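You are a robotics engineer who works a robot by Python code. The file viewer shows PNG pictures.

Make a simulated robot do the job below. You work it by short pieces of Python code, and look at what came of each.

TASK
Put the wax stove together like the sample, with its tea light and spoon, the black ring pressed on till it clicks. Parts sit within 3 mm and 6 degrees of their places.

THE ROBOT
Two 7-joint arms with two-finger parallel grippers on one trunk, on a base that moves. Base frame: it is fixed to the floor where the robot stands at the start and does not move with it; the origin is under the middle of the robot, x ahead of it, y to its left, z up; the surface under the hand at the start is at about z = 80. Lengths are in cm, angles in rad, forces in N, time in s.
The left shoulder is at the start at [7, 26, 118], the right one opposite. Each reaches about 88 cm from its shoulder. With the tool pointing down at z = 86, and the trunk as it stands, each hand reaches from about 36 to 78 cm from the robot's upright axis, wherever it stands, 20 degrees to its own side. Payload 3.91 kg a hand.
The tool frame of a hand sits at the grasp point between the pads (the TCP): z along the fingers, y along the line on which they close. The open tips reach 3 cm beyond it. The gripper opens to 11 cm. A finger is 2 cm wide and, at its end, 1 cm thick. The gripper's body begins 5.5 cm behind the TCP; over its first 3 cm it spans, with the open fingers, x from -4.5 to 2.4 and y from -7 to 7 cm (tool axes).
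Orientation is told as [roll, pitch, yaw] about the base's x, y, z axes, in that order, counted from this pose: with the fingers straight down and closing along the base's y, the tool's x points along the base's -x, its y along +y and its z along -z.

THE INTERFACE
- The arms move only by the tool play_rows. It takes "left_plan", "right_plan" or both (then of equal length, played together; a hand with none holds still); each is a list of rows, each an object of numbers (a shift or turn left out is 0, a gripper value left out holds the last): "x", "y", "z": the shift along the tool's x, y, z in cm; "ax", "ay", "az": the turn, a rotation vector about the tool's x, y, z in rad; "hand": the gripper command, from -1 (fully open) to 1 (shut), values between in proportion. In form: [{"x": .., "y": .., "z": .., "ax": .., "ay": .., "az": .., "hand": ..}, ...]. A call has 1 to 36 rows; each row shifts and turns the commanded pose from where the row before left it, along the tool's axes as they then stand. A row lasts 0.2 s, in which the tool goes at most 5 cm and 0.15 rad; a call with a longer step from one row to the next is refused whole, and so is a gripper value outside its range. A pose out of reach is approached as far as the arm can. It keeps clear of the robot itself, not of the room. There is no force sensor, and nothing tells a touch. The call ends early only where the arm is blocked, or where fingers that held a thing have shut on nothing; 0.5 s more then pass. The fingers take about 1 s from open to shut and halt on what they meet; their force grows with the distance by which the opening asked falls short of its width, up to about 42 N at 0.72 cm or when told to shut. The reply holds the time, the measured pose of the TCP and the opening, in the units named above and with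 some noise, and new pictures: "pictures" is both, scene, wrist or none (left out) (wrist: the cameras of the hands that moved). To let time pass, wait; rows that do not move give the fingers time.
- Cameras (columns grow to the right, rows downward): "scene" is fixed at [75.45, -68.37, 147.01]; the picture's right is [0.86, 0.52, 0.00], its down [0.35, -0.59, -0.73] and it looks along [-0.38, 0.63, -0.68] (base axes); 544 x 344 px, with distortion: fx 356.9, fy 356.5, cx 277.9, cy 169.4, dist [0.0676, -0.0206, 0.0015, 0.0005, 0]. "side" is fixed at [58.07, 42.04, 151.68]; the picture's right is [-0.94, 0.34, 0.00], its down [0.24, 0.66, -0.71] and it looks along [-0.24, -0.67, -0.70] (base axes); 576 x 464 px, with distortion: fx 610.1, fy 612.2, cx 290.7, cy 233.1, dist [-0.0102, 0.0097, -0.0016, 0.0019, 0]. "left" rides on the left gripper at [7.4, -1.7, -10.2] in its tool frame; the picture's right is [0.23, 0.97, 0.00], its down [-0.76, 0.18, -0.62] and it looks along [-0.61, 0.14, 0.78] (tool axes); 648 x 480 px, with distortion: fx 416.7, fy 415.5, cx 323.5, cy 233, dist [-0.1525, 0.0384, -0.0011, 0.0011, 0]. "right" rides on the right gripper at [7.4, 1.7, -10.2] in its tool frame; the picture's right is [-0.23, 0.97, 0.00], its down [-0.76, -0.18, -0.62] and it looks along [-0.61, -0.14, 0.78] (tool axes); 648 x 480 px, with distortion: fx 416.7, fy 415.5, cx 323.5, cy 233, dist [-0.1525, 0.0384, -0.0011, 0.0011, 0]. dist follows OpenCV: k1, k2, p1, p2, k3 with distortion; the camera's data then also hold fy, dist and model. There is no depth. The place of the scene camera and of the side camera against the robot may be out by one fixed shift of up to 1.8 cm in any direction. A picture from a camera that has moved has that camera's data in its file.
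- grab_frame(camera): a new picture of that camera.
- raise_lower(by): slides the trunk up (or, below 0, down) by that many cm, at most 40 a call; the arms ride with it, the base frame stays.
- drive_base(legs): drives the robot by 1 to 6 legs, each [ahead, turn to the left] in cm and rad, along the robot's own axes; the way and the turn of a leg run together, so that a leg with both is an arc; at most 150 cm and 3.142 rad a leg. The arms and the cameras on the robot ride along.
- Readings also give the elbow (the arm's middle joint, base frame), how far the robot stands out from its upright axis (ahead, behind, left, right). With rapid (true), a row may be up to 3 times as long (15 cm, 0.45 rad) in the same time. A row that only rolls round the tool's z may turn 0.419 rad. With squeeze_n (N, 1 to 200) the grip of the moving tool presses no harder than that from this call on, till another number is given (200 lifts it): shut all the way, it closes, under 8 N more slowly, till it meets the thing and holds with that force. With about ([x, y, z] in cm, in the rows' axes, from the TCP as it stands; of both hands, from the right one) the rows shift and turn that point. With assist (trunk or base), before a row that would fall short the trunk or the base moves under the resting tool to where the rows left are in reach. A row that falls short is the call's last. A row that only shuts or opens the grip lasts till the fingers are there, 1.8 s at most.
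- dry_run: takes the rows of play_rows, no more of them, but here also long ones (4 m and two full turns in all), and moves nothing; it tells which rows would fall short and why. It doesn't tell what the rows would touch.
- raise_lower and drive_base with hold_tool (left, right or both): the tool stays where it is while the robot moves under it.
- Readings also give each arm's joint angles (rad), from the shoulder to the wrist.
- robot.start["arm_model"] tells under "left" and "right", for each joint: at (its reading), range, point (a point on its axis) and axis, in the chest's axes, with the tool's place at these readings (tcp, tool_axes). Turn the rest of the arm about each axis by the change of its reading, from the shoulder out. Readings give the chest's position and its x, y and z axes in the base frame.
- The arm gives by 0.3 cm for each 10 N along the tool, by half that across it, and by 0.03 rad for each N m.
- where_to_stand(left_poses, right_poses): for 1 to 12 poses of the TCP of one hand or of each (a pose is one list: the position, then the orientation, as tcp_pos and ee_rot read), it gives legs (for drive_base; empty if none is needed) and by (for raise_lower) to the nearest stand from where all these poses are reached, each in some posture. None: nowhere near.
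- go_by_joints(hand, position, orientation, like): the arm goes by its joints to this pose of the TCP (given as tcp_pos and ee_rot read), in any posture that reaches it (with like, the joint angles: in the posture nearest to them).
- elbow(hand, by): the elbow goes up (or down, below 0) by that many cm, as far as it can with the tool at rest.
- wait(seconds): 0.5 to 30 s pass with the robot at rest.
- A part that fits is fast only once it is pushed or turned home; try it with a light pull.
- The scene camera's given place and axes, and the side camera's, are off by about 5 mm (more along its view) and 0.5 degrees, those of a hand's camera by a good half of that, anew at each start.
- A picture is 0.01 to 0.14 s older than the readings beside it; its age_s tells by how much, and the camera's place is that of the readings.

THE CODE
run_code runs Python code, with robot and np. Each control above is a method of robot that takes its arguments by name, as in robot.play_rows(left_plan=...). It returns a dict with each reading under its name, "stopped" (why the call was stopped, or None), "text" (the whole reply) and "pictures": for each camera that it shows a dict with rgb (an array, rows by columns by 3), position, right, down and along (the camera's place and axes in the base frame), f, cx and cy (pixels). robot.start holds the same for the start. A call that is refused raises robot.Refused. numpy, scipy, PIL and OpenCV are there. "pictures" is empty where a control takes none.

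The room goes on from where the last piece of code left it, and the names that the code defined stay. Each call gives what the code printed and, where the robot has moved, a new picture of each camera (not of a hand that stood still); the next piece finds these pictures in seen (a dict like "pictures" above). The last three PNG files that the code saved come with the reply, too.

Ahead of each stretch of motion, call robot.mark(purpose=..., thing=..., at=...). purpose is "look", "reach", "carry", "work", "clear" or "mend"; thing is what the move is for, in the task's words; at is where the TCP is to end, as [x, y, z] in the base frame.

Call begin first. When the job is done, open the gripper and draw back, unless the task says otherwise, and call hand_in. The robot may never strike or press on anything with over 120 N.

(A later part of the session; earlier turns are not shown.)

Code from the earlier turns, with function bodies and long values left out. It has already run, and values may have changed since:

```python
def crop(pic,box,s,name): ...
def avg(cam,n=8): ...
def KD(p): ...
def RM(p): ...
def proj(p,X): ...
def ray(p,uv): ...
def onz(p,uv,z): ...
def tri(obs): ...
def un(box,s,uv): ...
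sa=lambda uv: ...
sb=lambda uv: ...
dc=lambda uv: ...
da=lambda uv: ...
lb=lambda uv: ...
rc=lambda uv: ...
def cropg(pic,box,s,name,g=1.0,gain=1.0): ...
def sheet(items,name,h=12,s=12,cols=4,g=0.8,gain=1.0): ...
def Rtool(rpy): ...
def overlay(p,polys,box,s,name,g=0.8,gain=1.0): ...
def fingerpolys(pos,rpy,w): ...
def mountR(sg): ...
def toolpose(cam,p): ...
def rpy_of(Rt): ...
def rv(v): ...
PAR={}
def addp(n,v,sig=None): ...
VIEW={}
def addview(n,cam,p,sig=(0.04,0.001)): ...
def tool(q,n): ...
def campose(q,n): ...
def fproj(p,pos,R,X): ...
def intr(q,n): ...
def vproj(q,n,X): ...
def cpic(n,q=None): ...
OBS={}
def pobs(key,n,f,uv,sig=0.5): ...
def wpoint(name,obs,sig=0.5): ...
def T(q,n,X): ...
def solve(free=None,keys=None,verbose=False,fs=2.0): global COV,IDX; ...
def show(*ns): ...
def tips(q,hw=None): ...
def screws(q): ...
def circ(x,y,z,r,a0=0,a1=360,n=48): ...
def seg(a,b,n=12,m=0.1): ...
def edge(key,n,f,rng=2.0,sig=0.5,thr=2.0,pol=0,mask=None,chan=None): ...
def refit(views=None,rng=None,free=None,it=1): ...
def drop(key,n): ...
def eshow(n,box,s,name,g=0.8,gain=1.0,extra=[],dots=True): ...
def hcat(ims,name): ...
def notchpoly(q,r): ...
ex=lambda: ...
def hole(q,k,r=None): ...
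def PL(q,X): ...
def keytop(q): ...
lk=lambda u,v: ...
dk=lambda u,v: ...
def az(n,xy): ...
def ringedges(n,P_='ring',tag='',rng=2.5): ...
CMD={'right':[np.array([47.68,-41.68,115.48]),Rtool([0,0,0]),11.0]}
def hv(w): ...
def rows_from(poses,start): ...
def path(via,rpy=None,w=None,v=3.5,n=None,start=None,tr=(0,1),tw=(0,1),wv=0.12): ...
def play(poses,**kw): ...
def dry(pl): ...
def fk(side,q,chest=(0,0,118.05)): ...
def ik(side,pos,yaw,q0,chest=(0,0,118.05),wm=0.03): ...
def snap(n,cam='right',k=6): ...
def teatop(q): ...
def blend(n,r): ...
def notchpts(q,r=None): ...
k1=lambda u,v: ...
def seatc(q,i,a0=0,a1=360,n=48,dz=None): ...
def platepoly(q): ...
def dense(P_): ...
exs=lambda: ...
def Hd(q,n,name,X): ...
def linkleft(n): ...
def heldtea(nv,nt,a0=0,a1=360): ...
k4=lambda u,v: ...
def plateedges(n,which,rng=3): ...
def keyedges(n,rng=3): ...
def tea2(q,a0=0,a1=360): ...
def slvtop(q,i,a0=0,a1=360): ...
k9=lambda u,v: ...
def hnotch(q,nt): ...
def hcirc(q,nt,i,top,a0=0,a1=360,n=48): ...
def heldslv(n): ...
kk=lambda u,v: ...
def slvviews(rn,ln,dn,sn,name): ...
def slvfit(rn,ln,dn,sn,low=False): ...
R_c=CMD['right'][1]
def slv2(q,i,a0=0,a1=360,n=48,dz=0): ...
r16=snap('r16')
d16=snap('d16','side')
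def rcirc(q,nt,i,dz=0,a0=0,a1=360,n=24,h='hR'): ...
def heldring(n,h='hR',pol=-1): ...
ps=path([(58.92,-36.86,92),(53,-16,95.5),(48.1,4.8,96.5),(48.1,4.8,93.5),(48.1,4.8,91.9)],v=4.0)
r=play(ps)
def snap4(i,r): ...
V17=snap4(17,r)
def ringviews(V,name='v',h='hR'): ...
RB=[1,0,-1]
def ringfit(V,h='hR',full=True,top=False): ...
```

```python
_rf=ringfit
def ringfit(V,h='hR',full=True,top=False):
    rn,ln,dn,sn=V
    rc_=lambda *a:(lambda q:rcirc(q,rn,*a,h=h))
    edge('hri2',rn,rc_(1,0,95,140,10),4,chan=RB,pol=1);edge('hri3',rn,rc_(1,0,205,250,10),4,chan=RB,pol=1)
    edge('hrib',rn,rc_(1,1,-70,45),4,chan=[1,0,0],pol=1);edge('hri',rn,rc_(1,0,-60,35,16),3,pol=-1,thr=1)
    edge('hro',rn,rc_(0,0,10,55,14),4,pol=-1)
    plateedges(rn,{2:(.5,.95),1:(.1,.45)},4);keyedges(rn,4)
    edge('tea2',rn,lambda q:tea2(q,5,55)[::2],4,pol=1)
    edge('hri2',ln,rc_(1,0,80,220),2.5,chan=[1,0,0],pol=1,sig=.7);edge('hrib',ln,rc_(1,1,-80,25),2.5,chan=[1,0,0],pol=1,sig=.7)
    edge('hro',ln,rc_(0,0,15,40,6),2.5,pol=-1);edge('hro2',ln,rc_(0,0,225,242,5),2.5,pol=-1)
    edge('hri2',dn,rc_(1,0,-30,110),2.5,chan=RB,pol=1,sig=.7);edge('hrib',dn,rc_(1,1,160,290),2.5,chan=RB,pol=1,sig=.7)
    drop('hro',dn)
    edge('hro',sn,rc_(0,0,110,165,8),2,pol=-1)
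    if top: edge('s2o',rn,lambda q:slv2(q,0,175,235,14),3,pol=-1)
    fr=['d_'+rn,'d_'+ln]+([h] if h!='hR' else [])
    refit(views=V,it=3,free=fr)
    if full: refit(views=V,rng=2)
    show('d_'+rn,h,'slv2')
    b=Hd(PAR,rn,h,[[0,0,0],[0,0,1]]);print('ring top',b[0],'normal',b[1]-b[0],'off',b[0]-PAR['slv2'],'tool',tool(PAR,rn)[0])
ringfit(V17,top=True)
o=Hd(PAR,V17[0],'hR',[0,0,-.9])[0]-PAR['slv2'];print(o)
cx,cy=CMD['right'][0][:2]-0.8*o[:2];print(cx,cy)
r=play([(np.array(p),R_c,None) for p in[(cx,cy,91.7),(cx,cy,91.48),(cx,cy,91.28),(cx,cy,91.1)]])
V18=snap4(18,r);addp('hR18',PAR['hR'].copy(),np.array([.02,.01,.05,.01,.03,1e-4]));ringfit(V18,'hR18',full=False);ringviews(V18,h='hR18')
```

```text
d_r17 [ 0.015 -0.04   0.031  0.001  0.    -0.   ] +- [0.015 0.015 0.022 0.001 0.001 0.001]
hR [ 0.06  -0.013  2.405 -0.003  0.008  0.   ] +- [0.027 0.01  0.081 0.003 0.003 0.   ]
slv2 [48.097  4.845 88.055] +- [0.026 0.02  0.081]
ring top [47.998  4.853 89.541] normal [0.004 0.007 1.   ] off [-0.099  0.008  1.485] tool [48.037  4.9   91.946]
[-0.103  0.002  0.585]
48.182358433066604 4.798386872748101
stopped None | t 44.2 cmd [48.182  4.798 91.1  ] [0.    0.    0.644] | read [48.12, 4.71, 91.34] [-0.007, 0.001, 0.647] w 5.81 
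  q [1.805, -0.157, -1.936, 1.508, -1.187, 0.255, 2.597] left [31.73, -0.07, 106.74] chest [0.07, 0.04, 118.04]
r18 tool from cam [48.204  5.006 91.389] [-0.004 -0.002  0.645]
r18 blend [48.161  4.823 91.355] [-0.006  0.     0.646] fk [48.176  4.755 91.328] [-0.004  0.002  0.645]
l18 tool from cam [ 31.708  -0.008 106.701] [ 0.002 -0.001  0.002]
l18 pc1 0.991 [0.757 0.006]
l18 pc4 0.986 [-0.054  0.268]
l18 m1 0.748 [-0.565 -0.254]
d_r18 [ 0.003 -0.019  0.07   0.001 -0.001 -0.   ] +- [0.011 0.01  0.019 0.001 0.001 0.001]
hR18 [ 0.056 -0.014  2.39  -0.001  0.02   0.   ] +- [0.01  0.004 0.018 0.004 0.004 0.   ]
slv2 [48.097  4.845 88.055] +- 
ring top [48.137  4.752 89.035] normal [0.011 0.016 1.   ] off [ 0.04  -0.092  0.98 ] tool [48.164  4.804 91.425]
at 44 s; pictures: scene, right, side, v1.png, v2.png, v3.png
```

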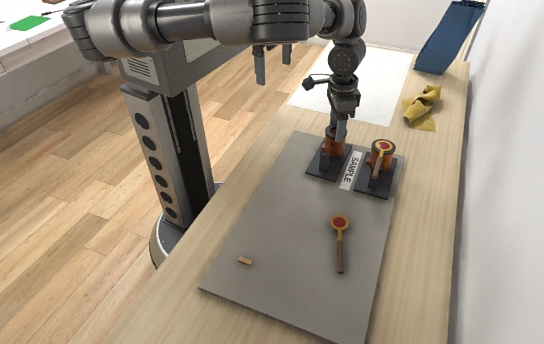

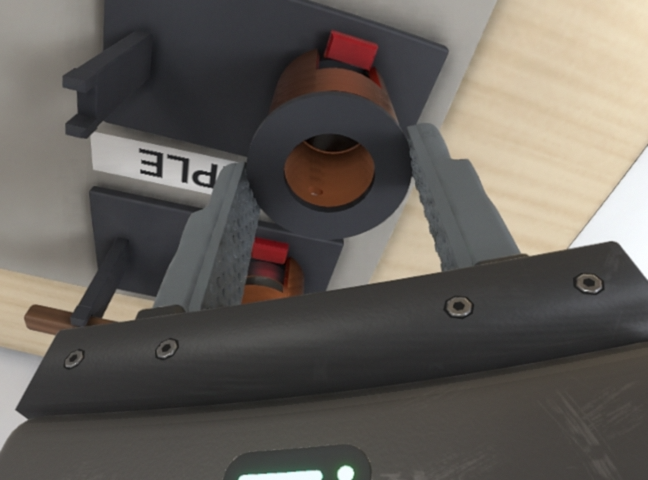

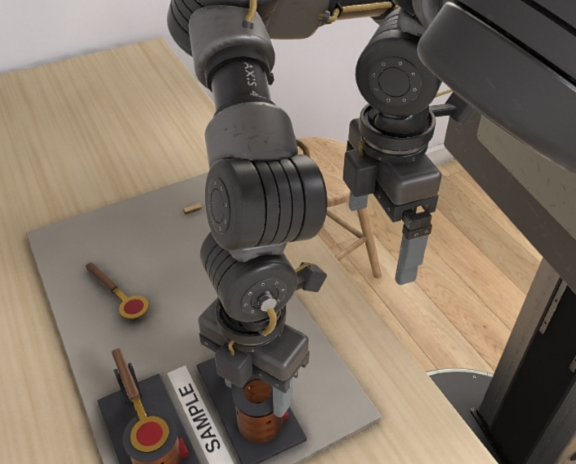

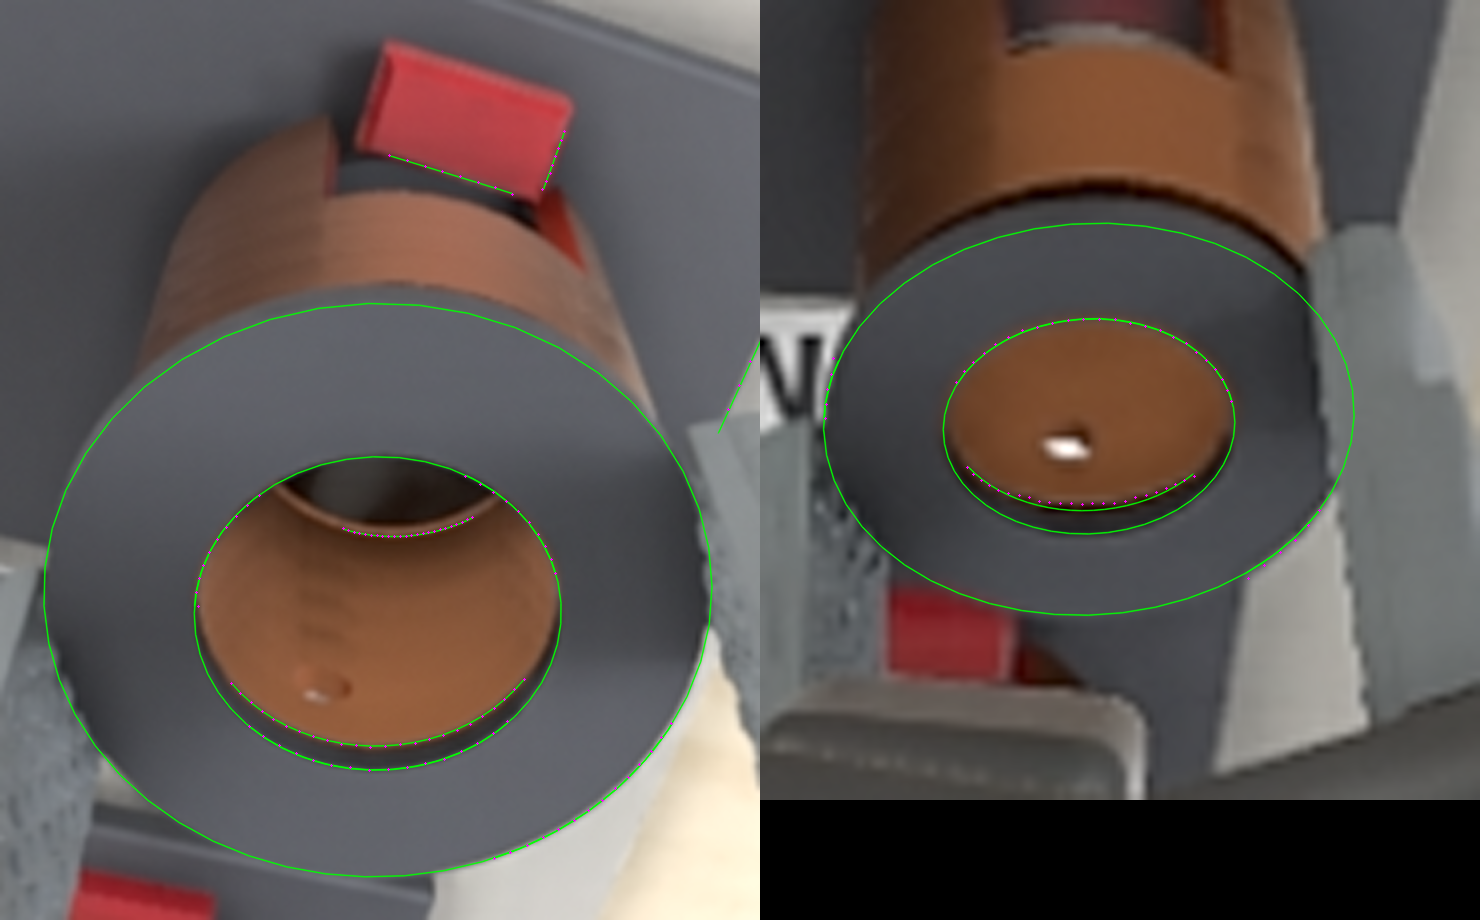

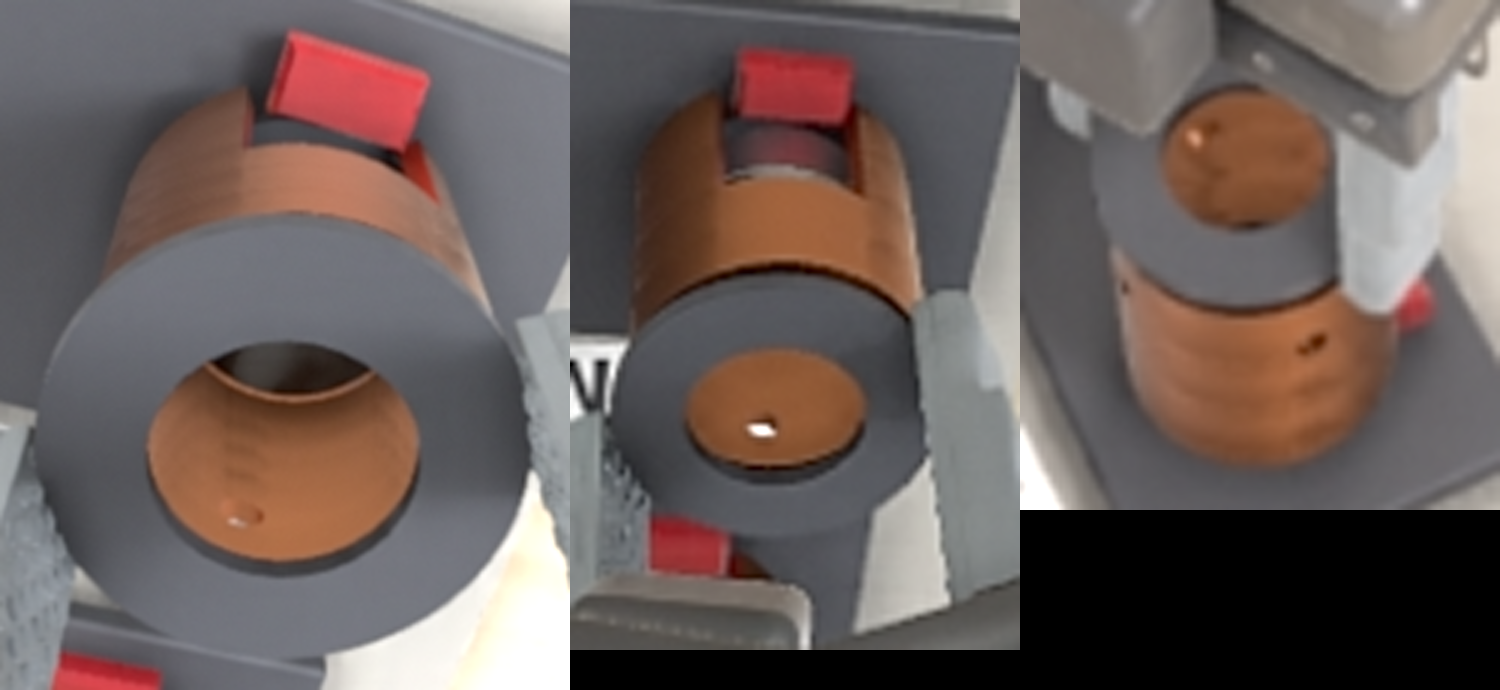

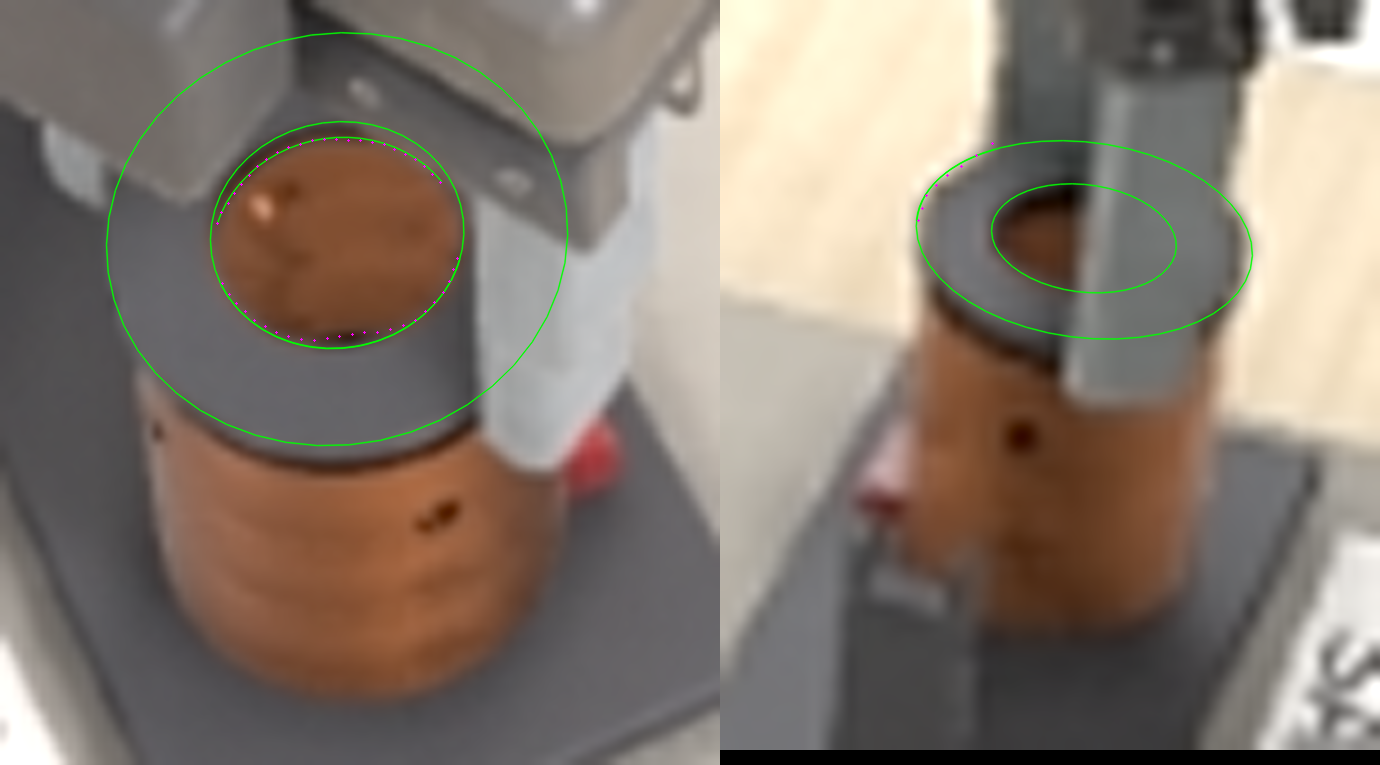

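```python
r=play([(np.array(p),R_c,None) for p in[(48.175,4.82,91.33),(48.16,4.87,91.33)]])
V19=snap4(19,r);addp('hR19',PAR['hR18'].copy(),np.array([.02,.01,.05,.01,.03,1e-4]));ringfit(V19,'hR19',full=False);ringviews(V19,h='hR19')
```

```text
stopped None | t 44.8 cmd [48.16  4.87 91.33] [0.    0.    0.644] | read [48.24, 4.92, 91.33] [0.0, 0.0, 0.645] w 5.81 
  q [1.805, -0.155, -1.934, 1.51, -1.185, 0.253, 2.599] left [31.8, -0.04, 106.69] chest [0.15, 0.08, 118.01]
r19 tool from cam [48.31   4.891 91.34 ] [-0.001  0.     0.645]
r19 blend [48.253  4.887 91.342] [-0.001 -0.     0.645] fk [48.182  4.804 91.374] [-0.002 -0.001  0.644]
l19 tool from cam [ 31.778   0.03  106.654] [ 0.002 -0.     0.002]
l19 pc1 0.976 [-0.003  0.367]
l19 pc4 0.993 [-0.146  0.163]
l19 m1 0.735 [-0.862 -0.337]
d_r19 [-0.094 -0.011  0.038  0.001 -0.     0.   ] +- [0.011 0.01  0.019 0.001 0.001 0.001]
hR19 [ 0.061 -0.011  2.382 -0.002  0.022  0.   ] +- [0.01  0.004 0.018 0.004 0.004 0.   ]
slv2 [48.097  4.845 88.055] +- 
ring top [48.118  4.832 88.998] normal [0.015 0.014 1.   ] off [ 0.021 -0.013  0.943] tool [48.159  4.875 91.38 ]
at 45 s; pictures: scene, side, v1.png, v2.png, v3.png
```

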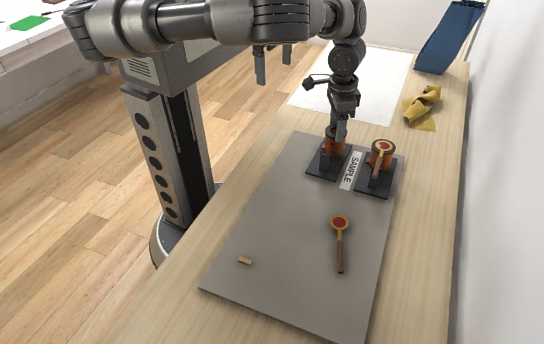

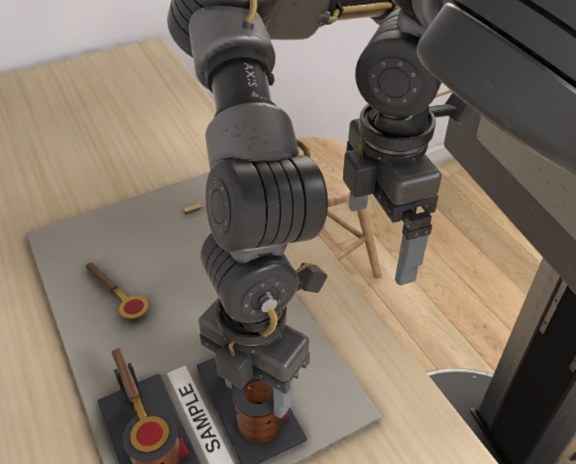

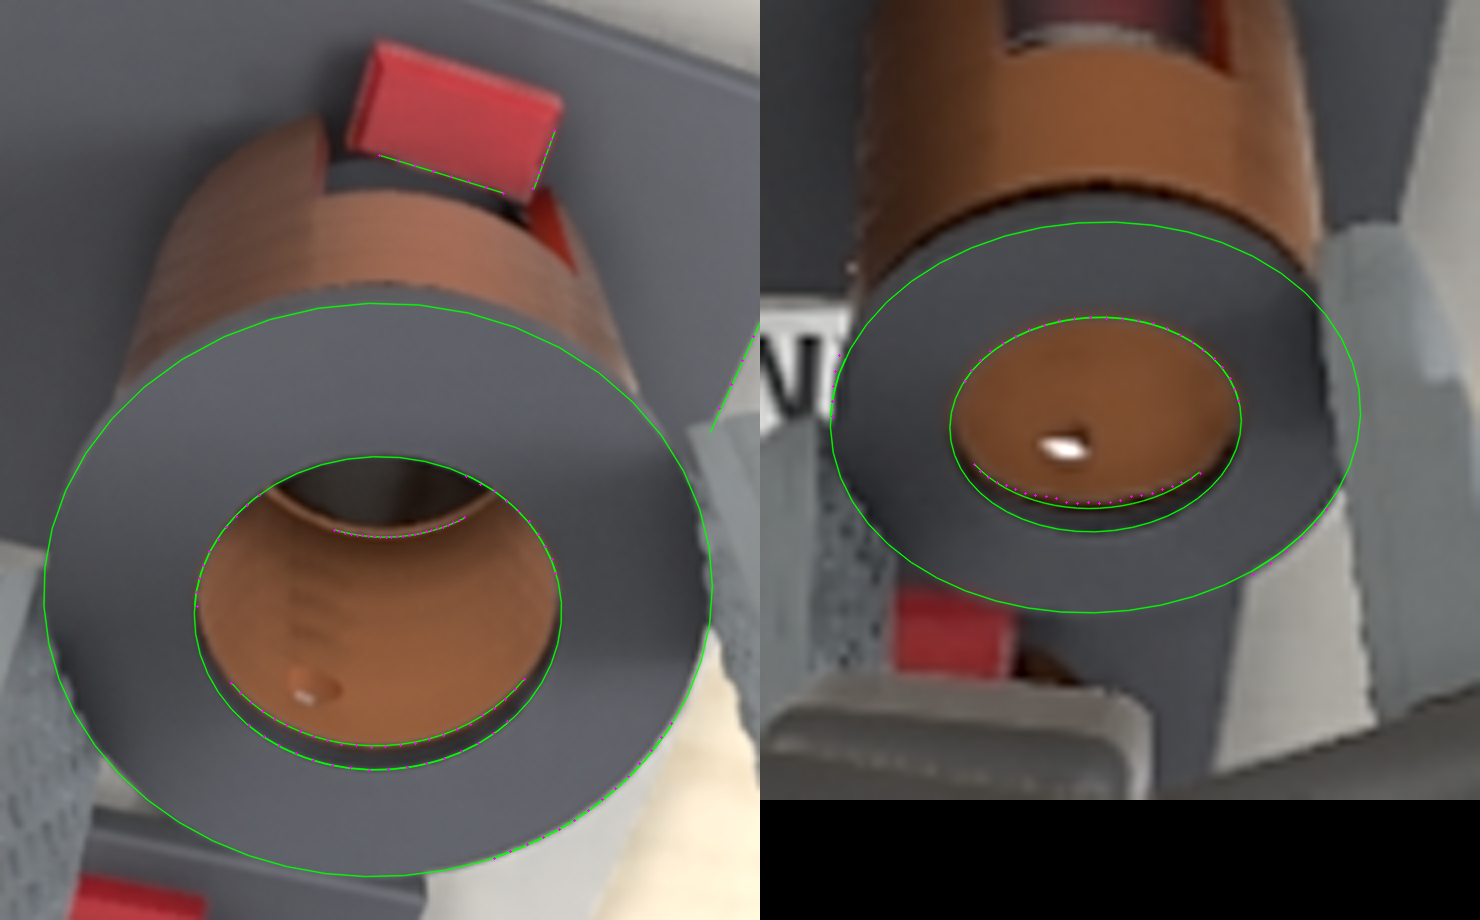

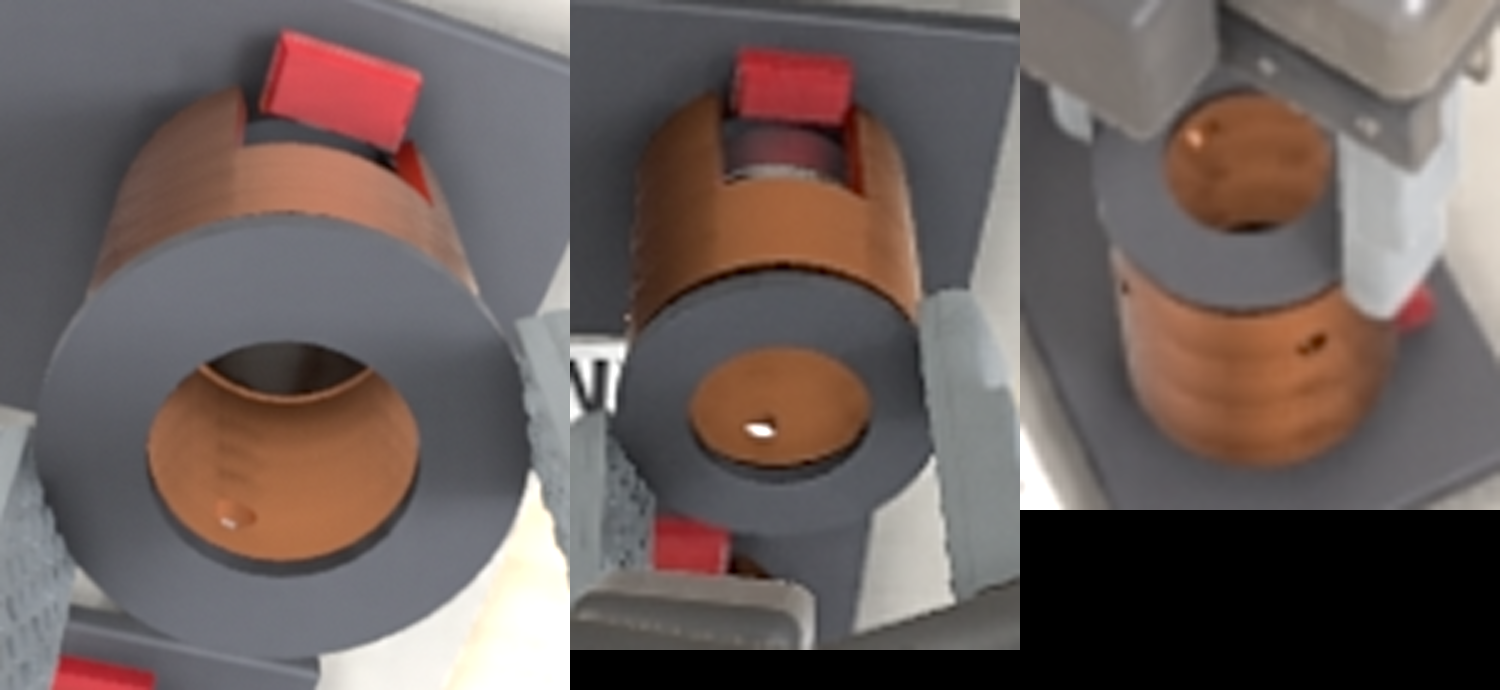

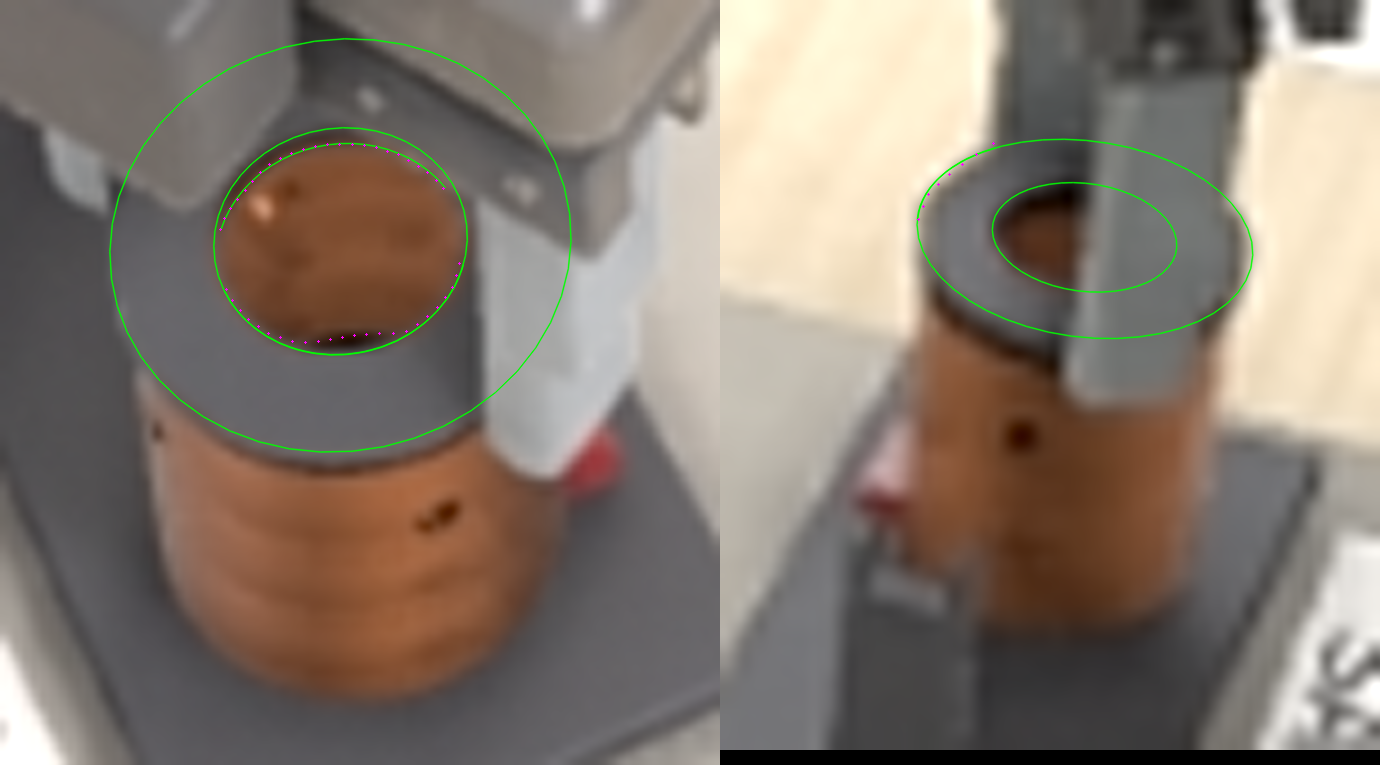

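```python
robot.mark(purpose="work",thing="black ring",at=[48.15,4.87,90.85])
r=play([(np.array(p),R_c,None) for p in[(48.155,4.87,91.18),(48.15,4.87,91.03),(48.15,4.87,90.88)]])
V20=snap4(20,r);addp('hR20',PAR['hR19'].copy(),np.array([.02,.01,.05,.01,.03,1e-4]));ringfit(V20,'hR20',full=False);ringviews(V20,h='hR20')
```

```text
stopped None | t 45.8 cmd [48.15  4.87 90.88] [0.    0.    0.644] | read [48.05, 4.9, 90.96] [0.0, 0.0, 0.645] w 5.81 
  q [1.796, -0.159, -1.937, 1.504, -1.182, 0.248, 2.595] left [31.78, -0.06, 106.72] chest [0.12, 0.06, 118.02]
r20 tool from cam [48.116  4.926 91.042] [-0.    -0.002  0.646]
r20 blend [48.089  4.919 90.987] [ 0.    -0.001  0.646] fk [48.132  4.95  90.951] [ 0.    -0.001  0.647]
l20 tool from cam [ 31.753   0.012 106.688] [ 0.002 -0.001  0.002]
l20 pc1 0.98 [0.489 0.012]
l20 pc4 0.999 [-0.031 -0.033]
l20 m1 0.93 [-0.678 -0.236]
d_r20 [ 0.059  0.013 -0.006  0.001 -0.001  0.   ] +- [0.011 0.011 0.019 0.001 0.001 0.001]
hR20 [ 0.044 -0.013  2.406 -0.002  0.022  0.   ] +- [0.01  0.004 0.018 0.004 0.004 0.   ]
slv2 [48.097  4.845 88.055] +- 
ring top [48.124  4.899 88.575] normal [0.015 0.013 1.   ] off [0.027 0.054 0.519] tool [48.149  4.933 90.981]
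at 46 s; pictures: scene, right, side, v1.png, v2.png, v3.png
```

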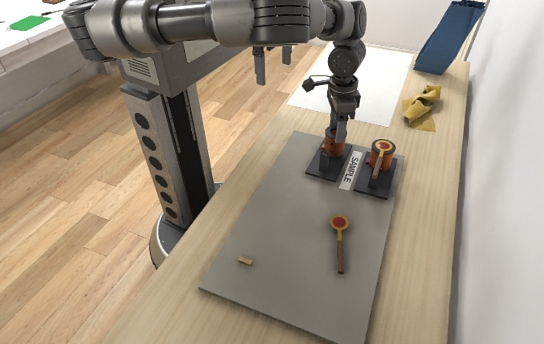

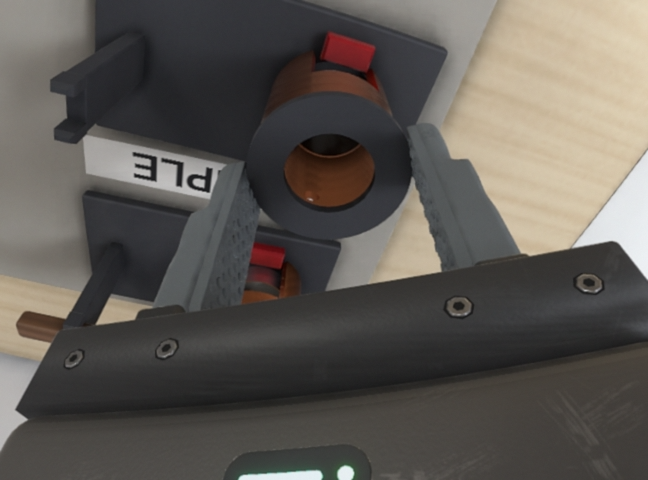

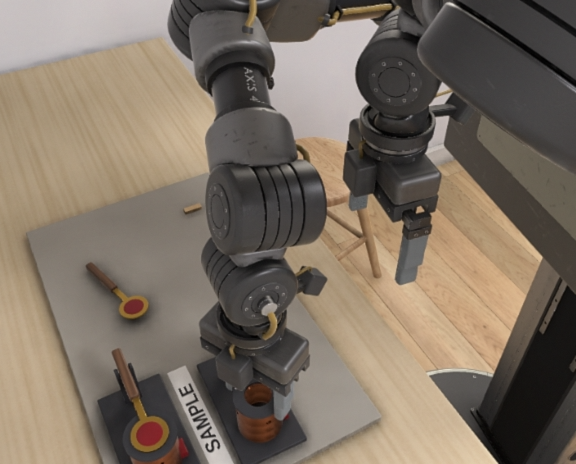

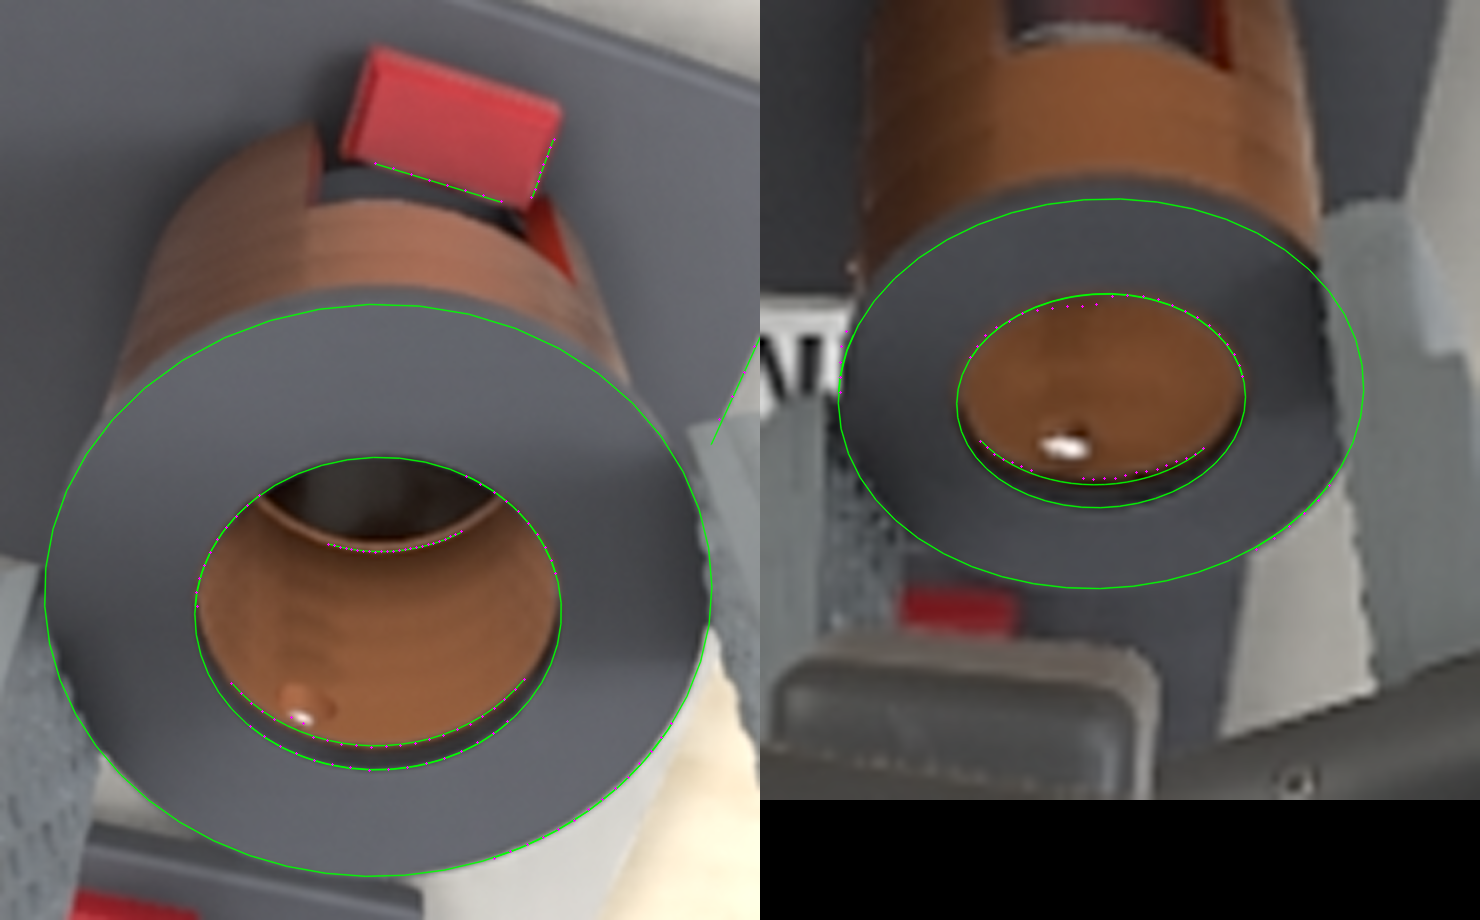

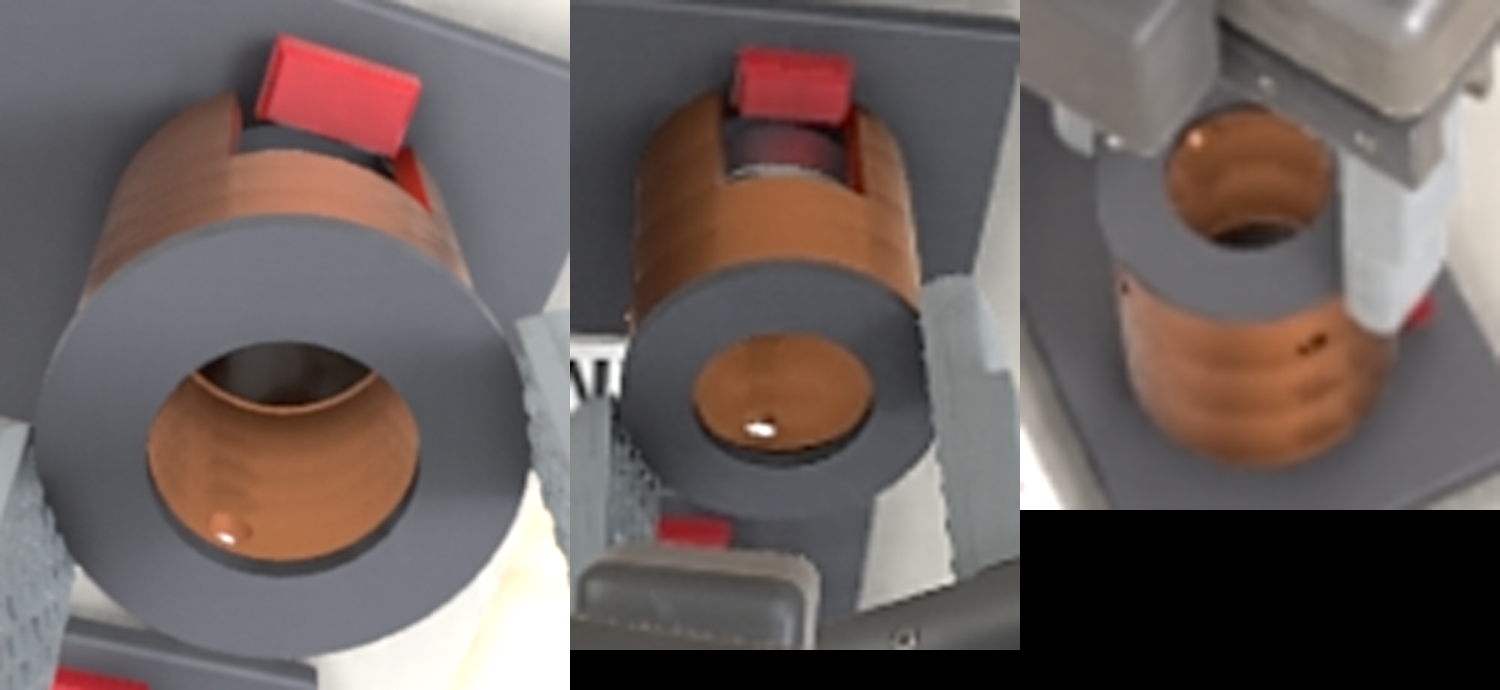

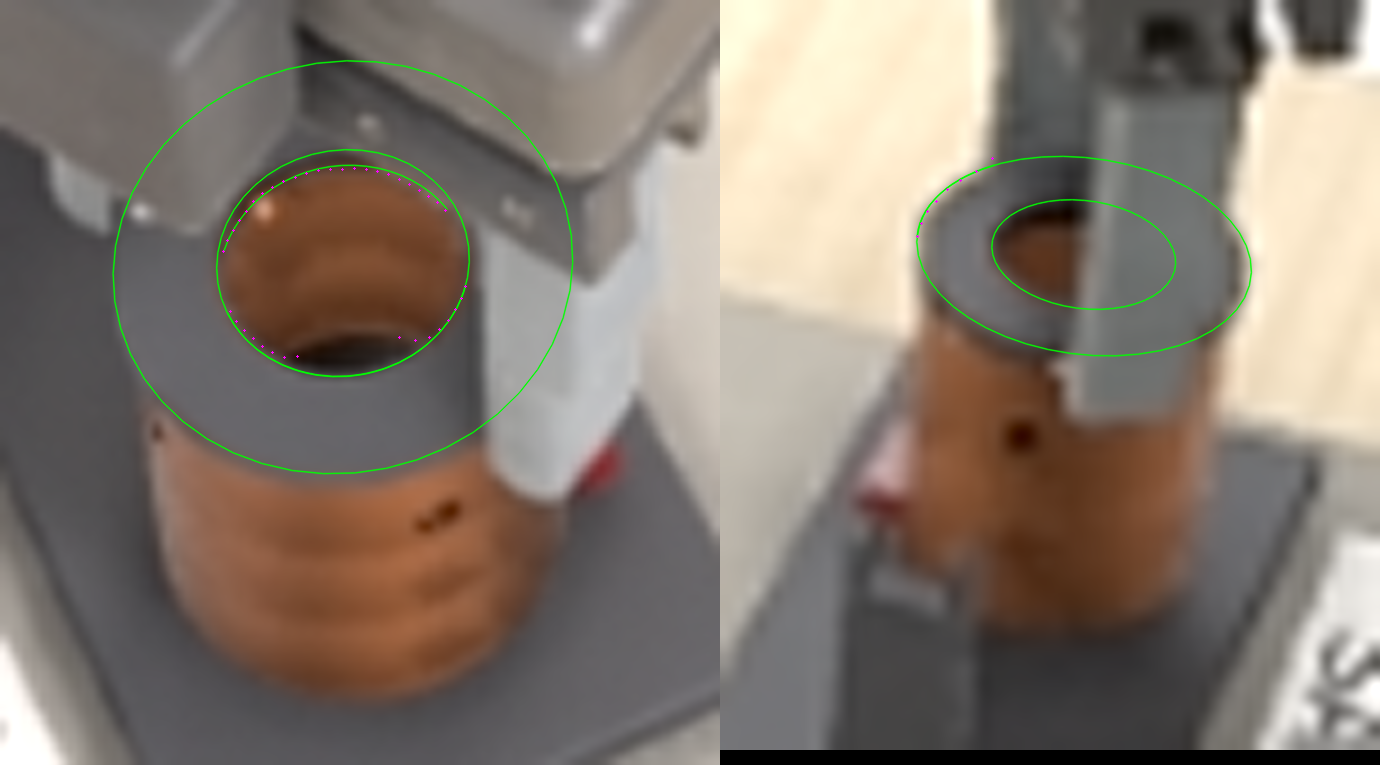

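```python
r=play([(np.array([48.14,4.86,z]),R_c,None) for z in[90.72,90.52,90.32,90.12,89.95]])
V21=snap4(21,r);addp('hR21',PAR['hR20'].copy(),np.array([.03,.01,.2,.02,.03,1e-4]));ringfit(V21,'hR21',full=False);ringviews(V21,h='hR21')
```

```text
stopped None | t 47.0 cmd [48.14  4.86 89.95] [0.    0.    0.644] | read [48.16, 4.89, 90.87] [0.003, -0.003, 0.646] w 5.81 
  q [1.789, -0.157, -1.939, 1.499, -1.18, 0.243, 2.592] left [31.59, -0.21, 106.59] chest [-0.25, -0.1, 118.08]
r21 tool from cam [48.165  4.993 90.773] [ 0.001 -0.005  0.646]
r21 blend [48.184  4.927 90.796] [ 0.002 -0.003  0.646] fk [48.273  4.896 90.668] [ 0.002 -0.002  0.643]
l21 tool from cam [ 31.544  -0.247 106.667] [-0.002 -0.001  0.001]
l21 pc1 0.967 [0.556 1.15 ]
l21 pc4 0.997 [-0.201  0.738]
l21 m1 0.982 [-0.586  1.052]
d_r21 [-0.035 -0.02   0.045  0.    -0.     0.   ] +- [0.012 0.011 0.02  0.001 0.001 0.001]
hR21 [ 0.045 -0.011  2.396 -0.002  0.026  0.   ] +- [0.011 0.004 0.021 0.004 0.005 0.   ]
slv2 [48.097  4.845 88.055] +- 
ring top [48.124  4.88  88.445] normal [0.018 0.013 1.   ] off [0.027 0.035 0.389] tool [48.15   4.907 90.841]
at 47 s; pictures: scene, side, v1.png, v2.png, v3.png
```

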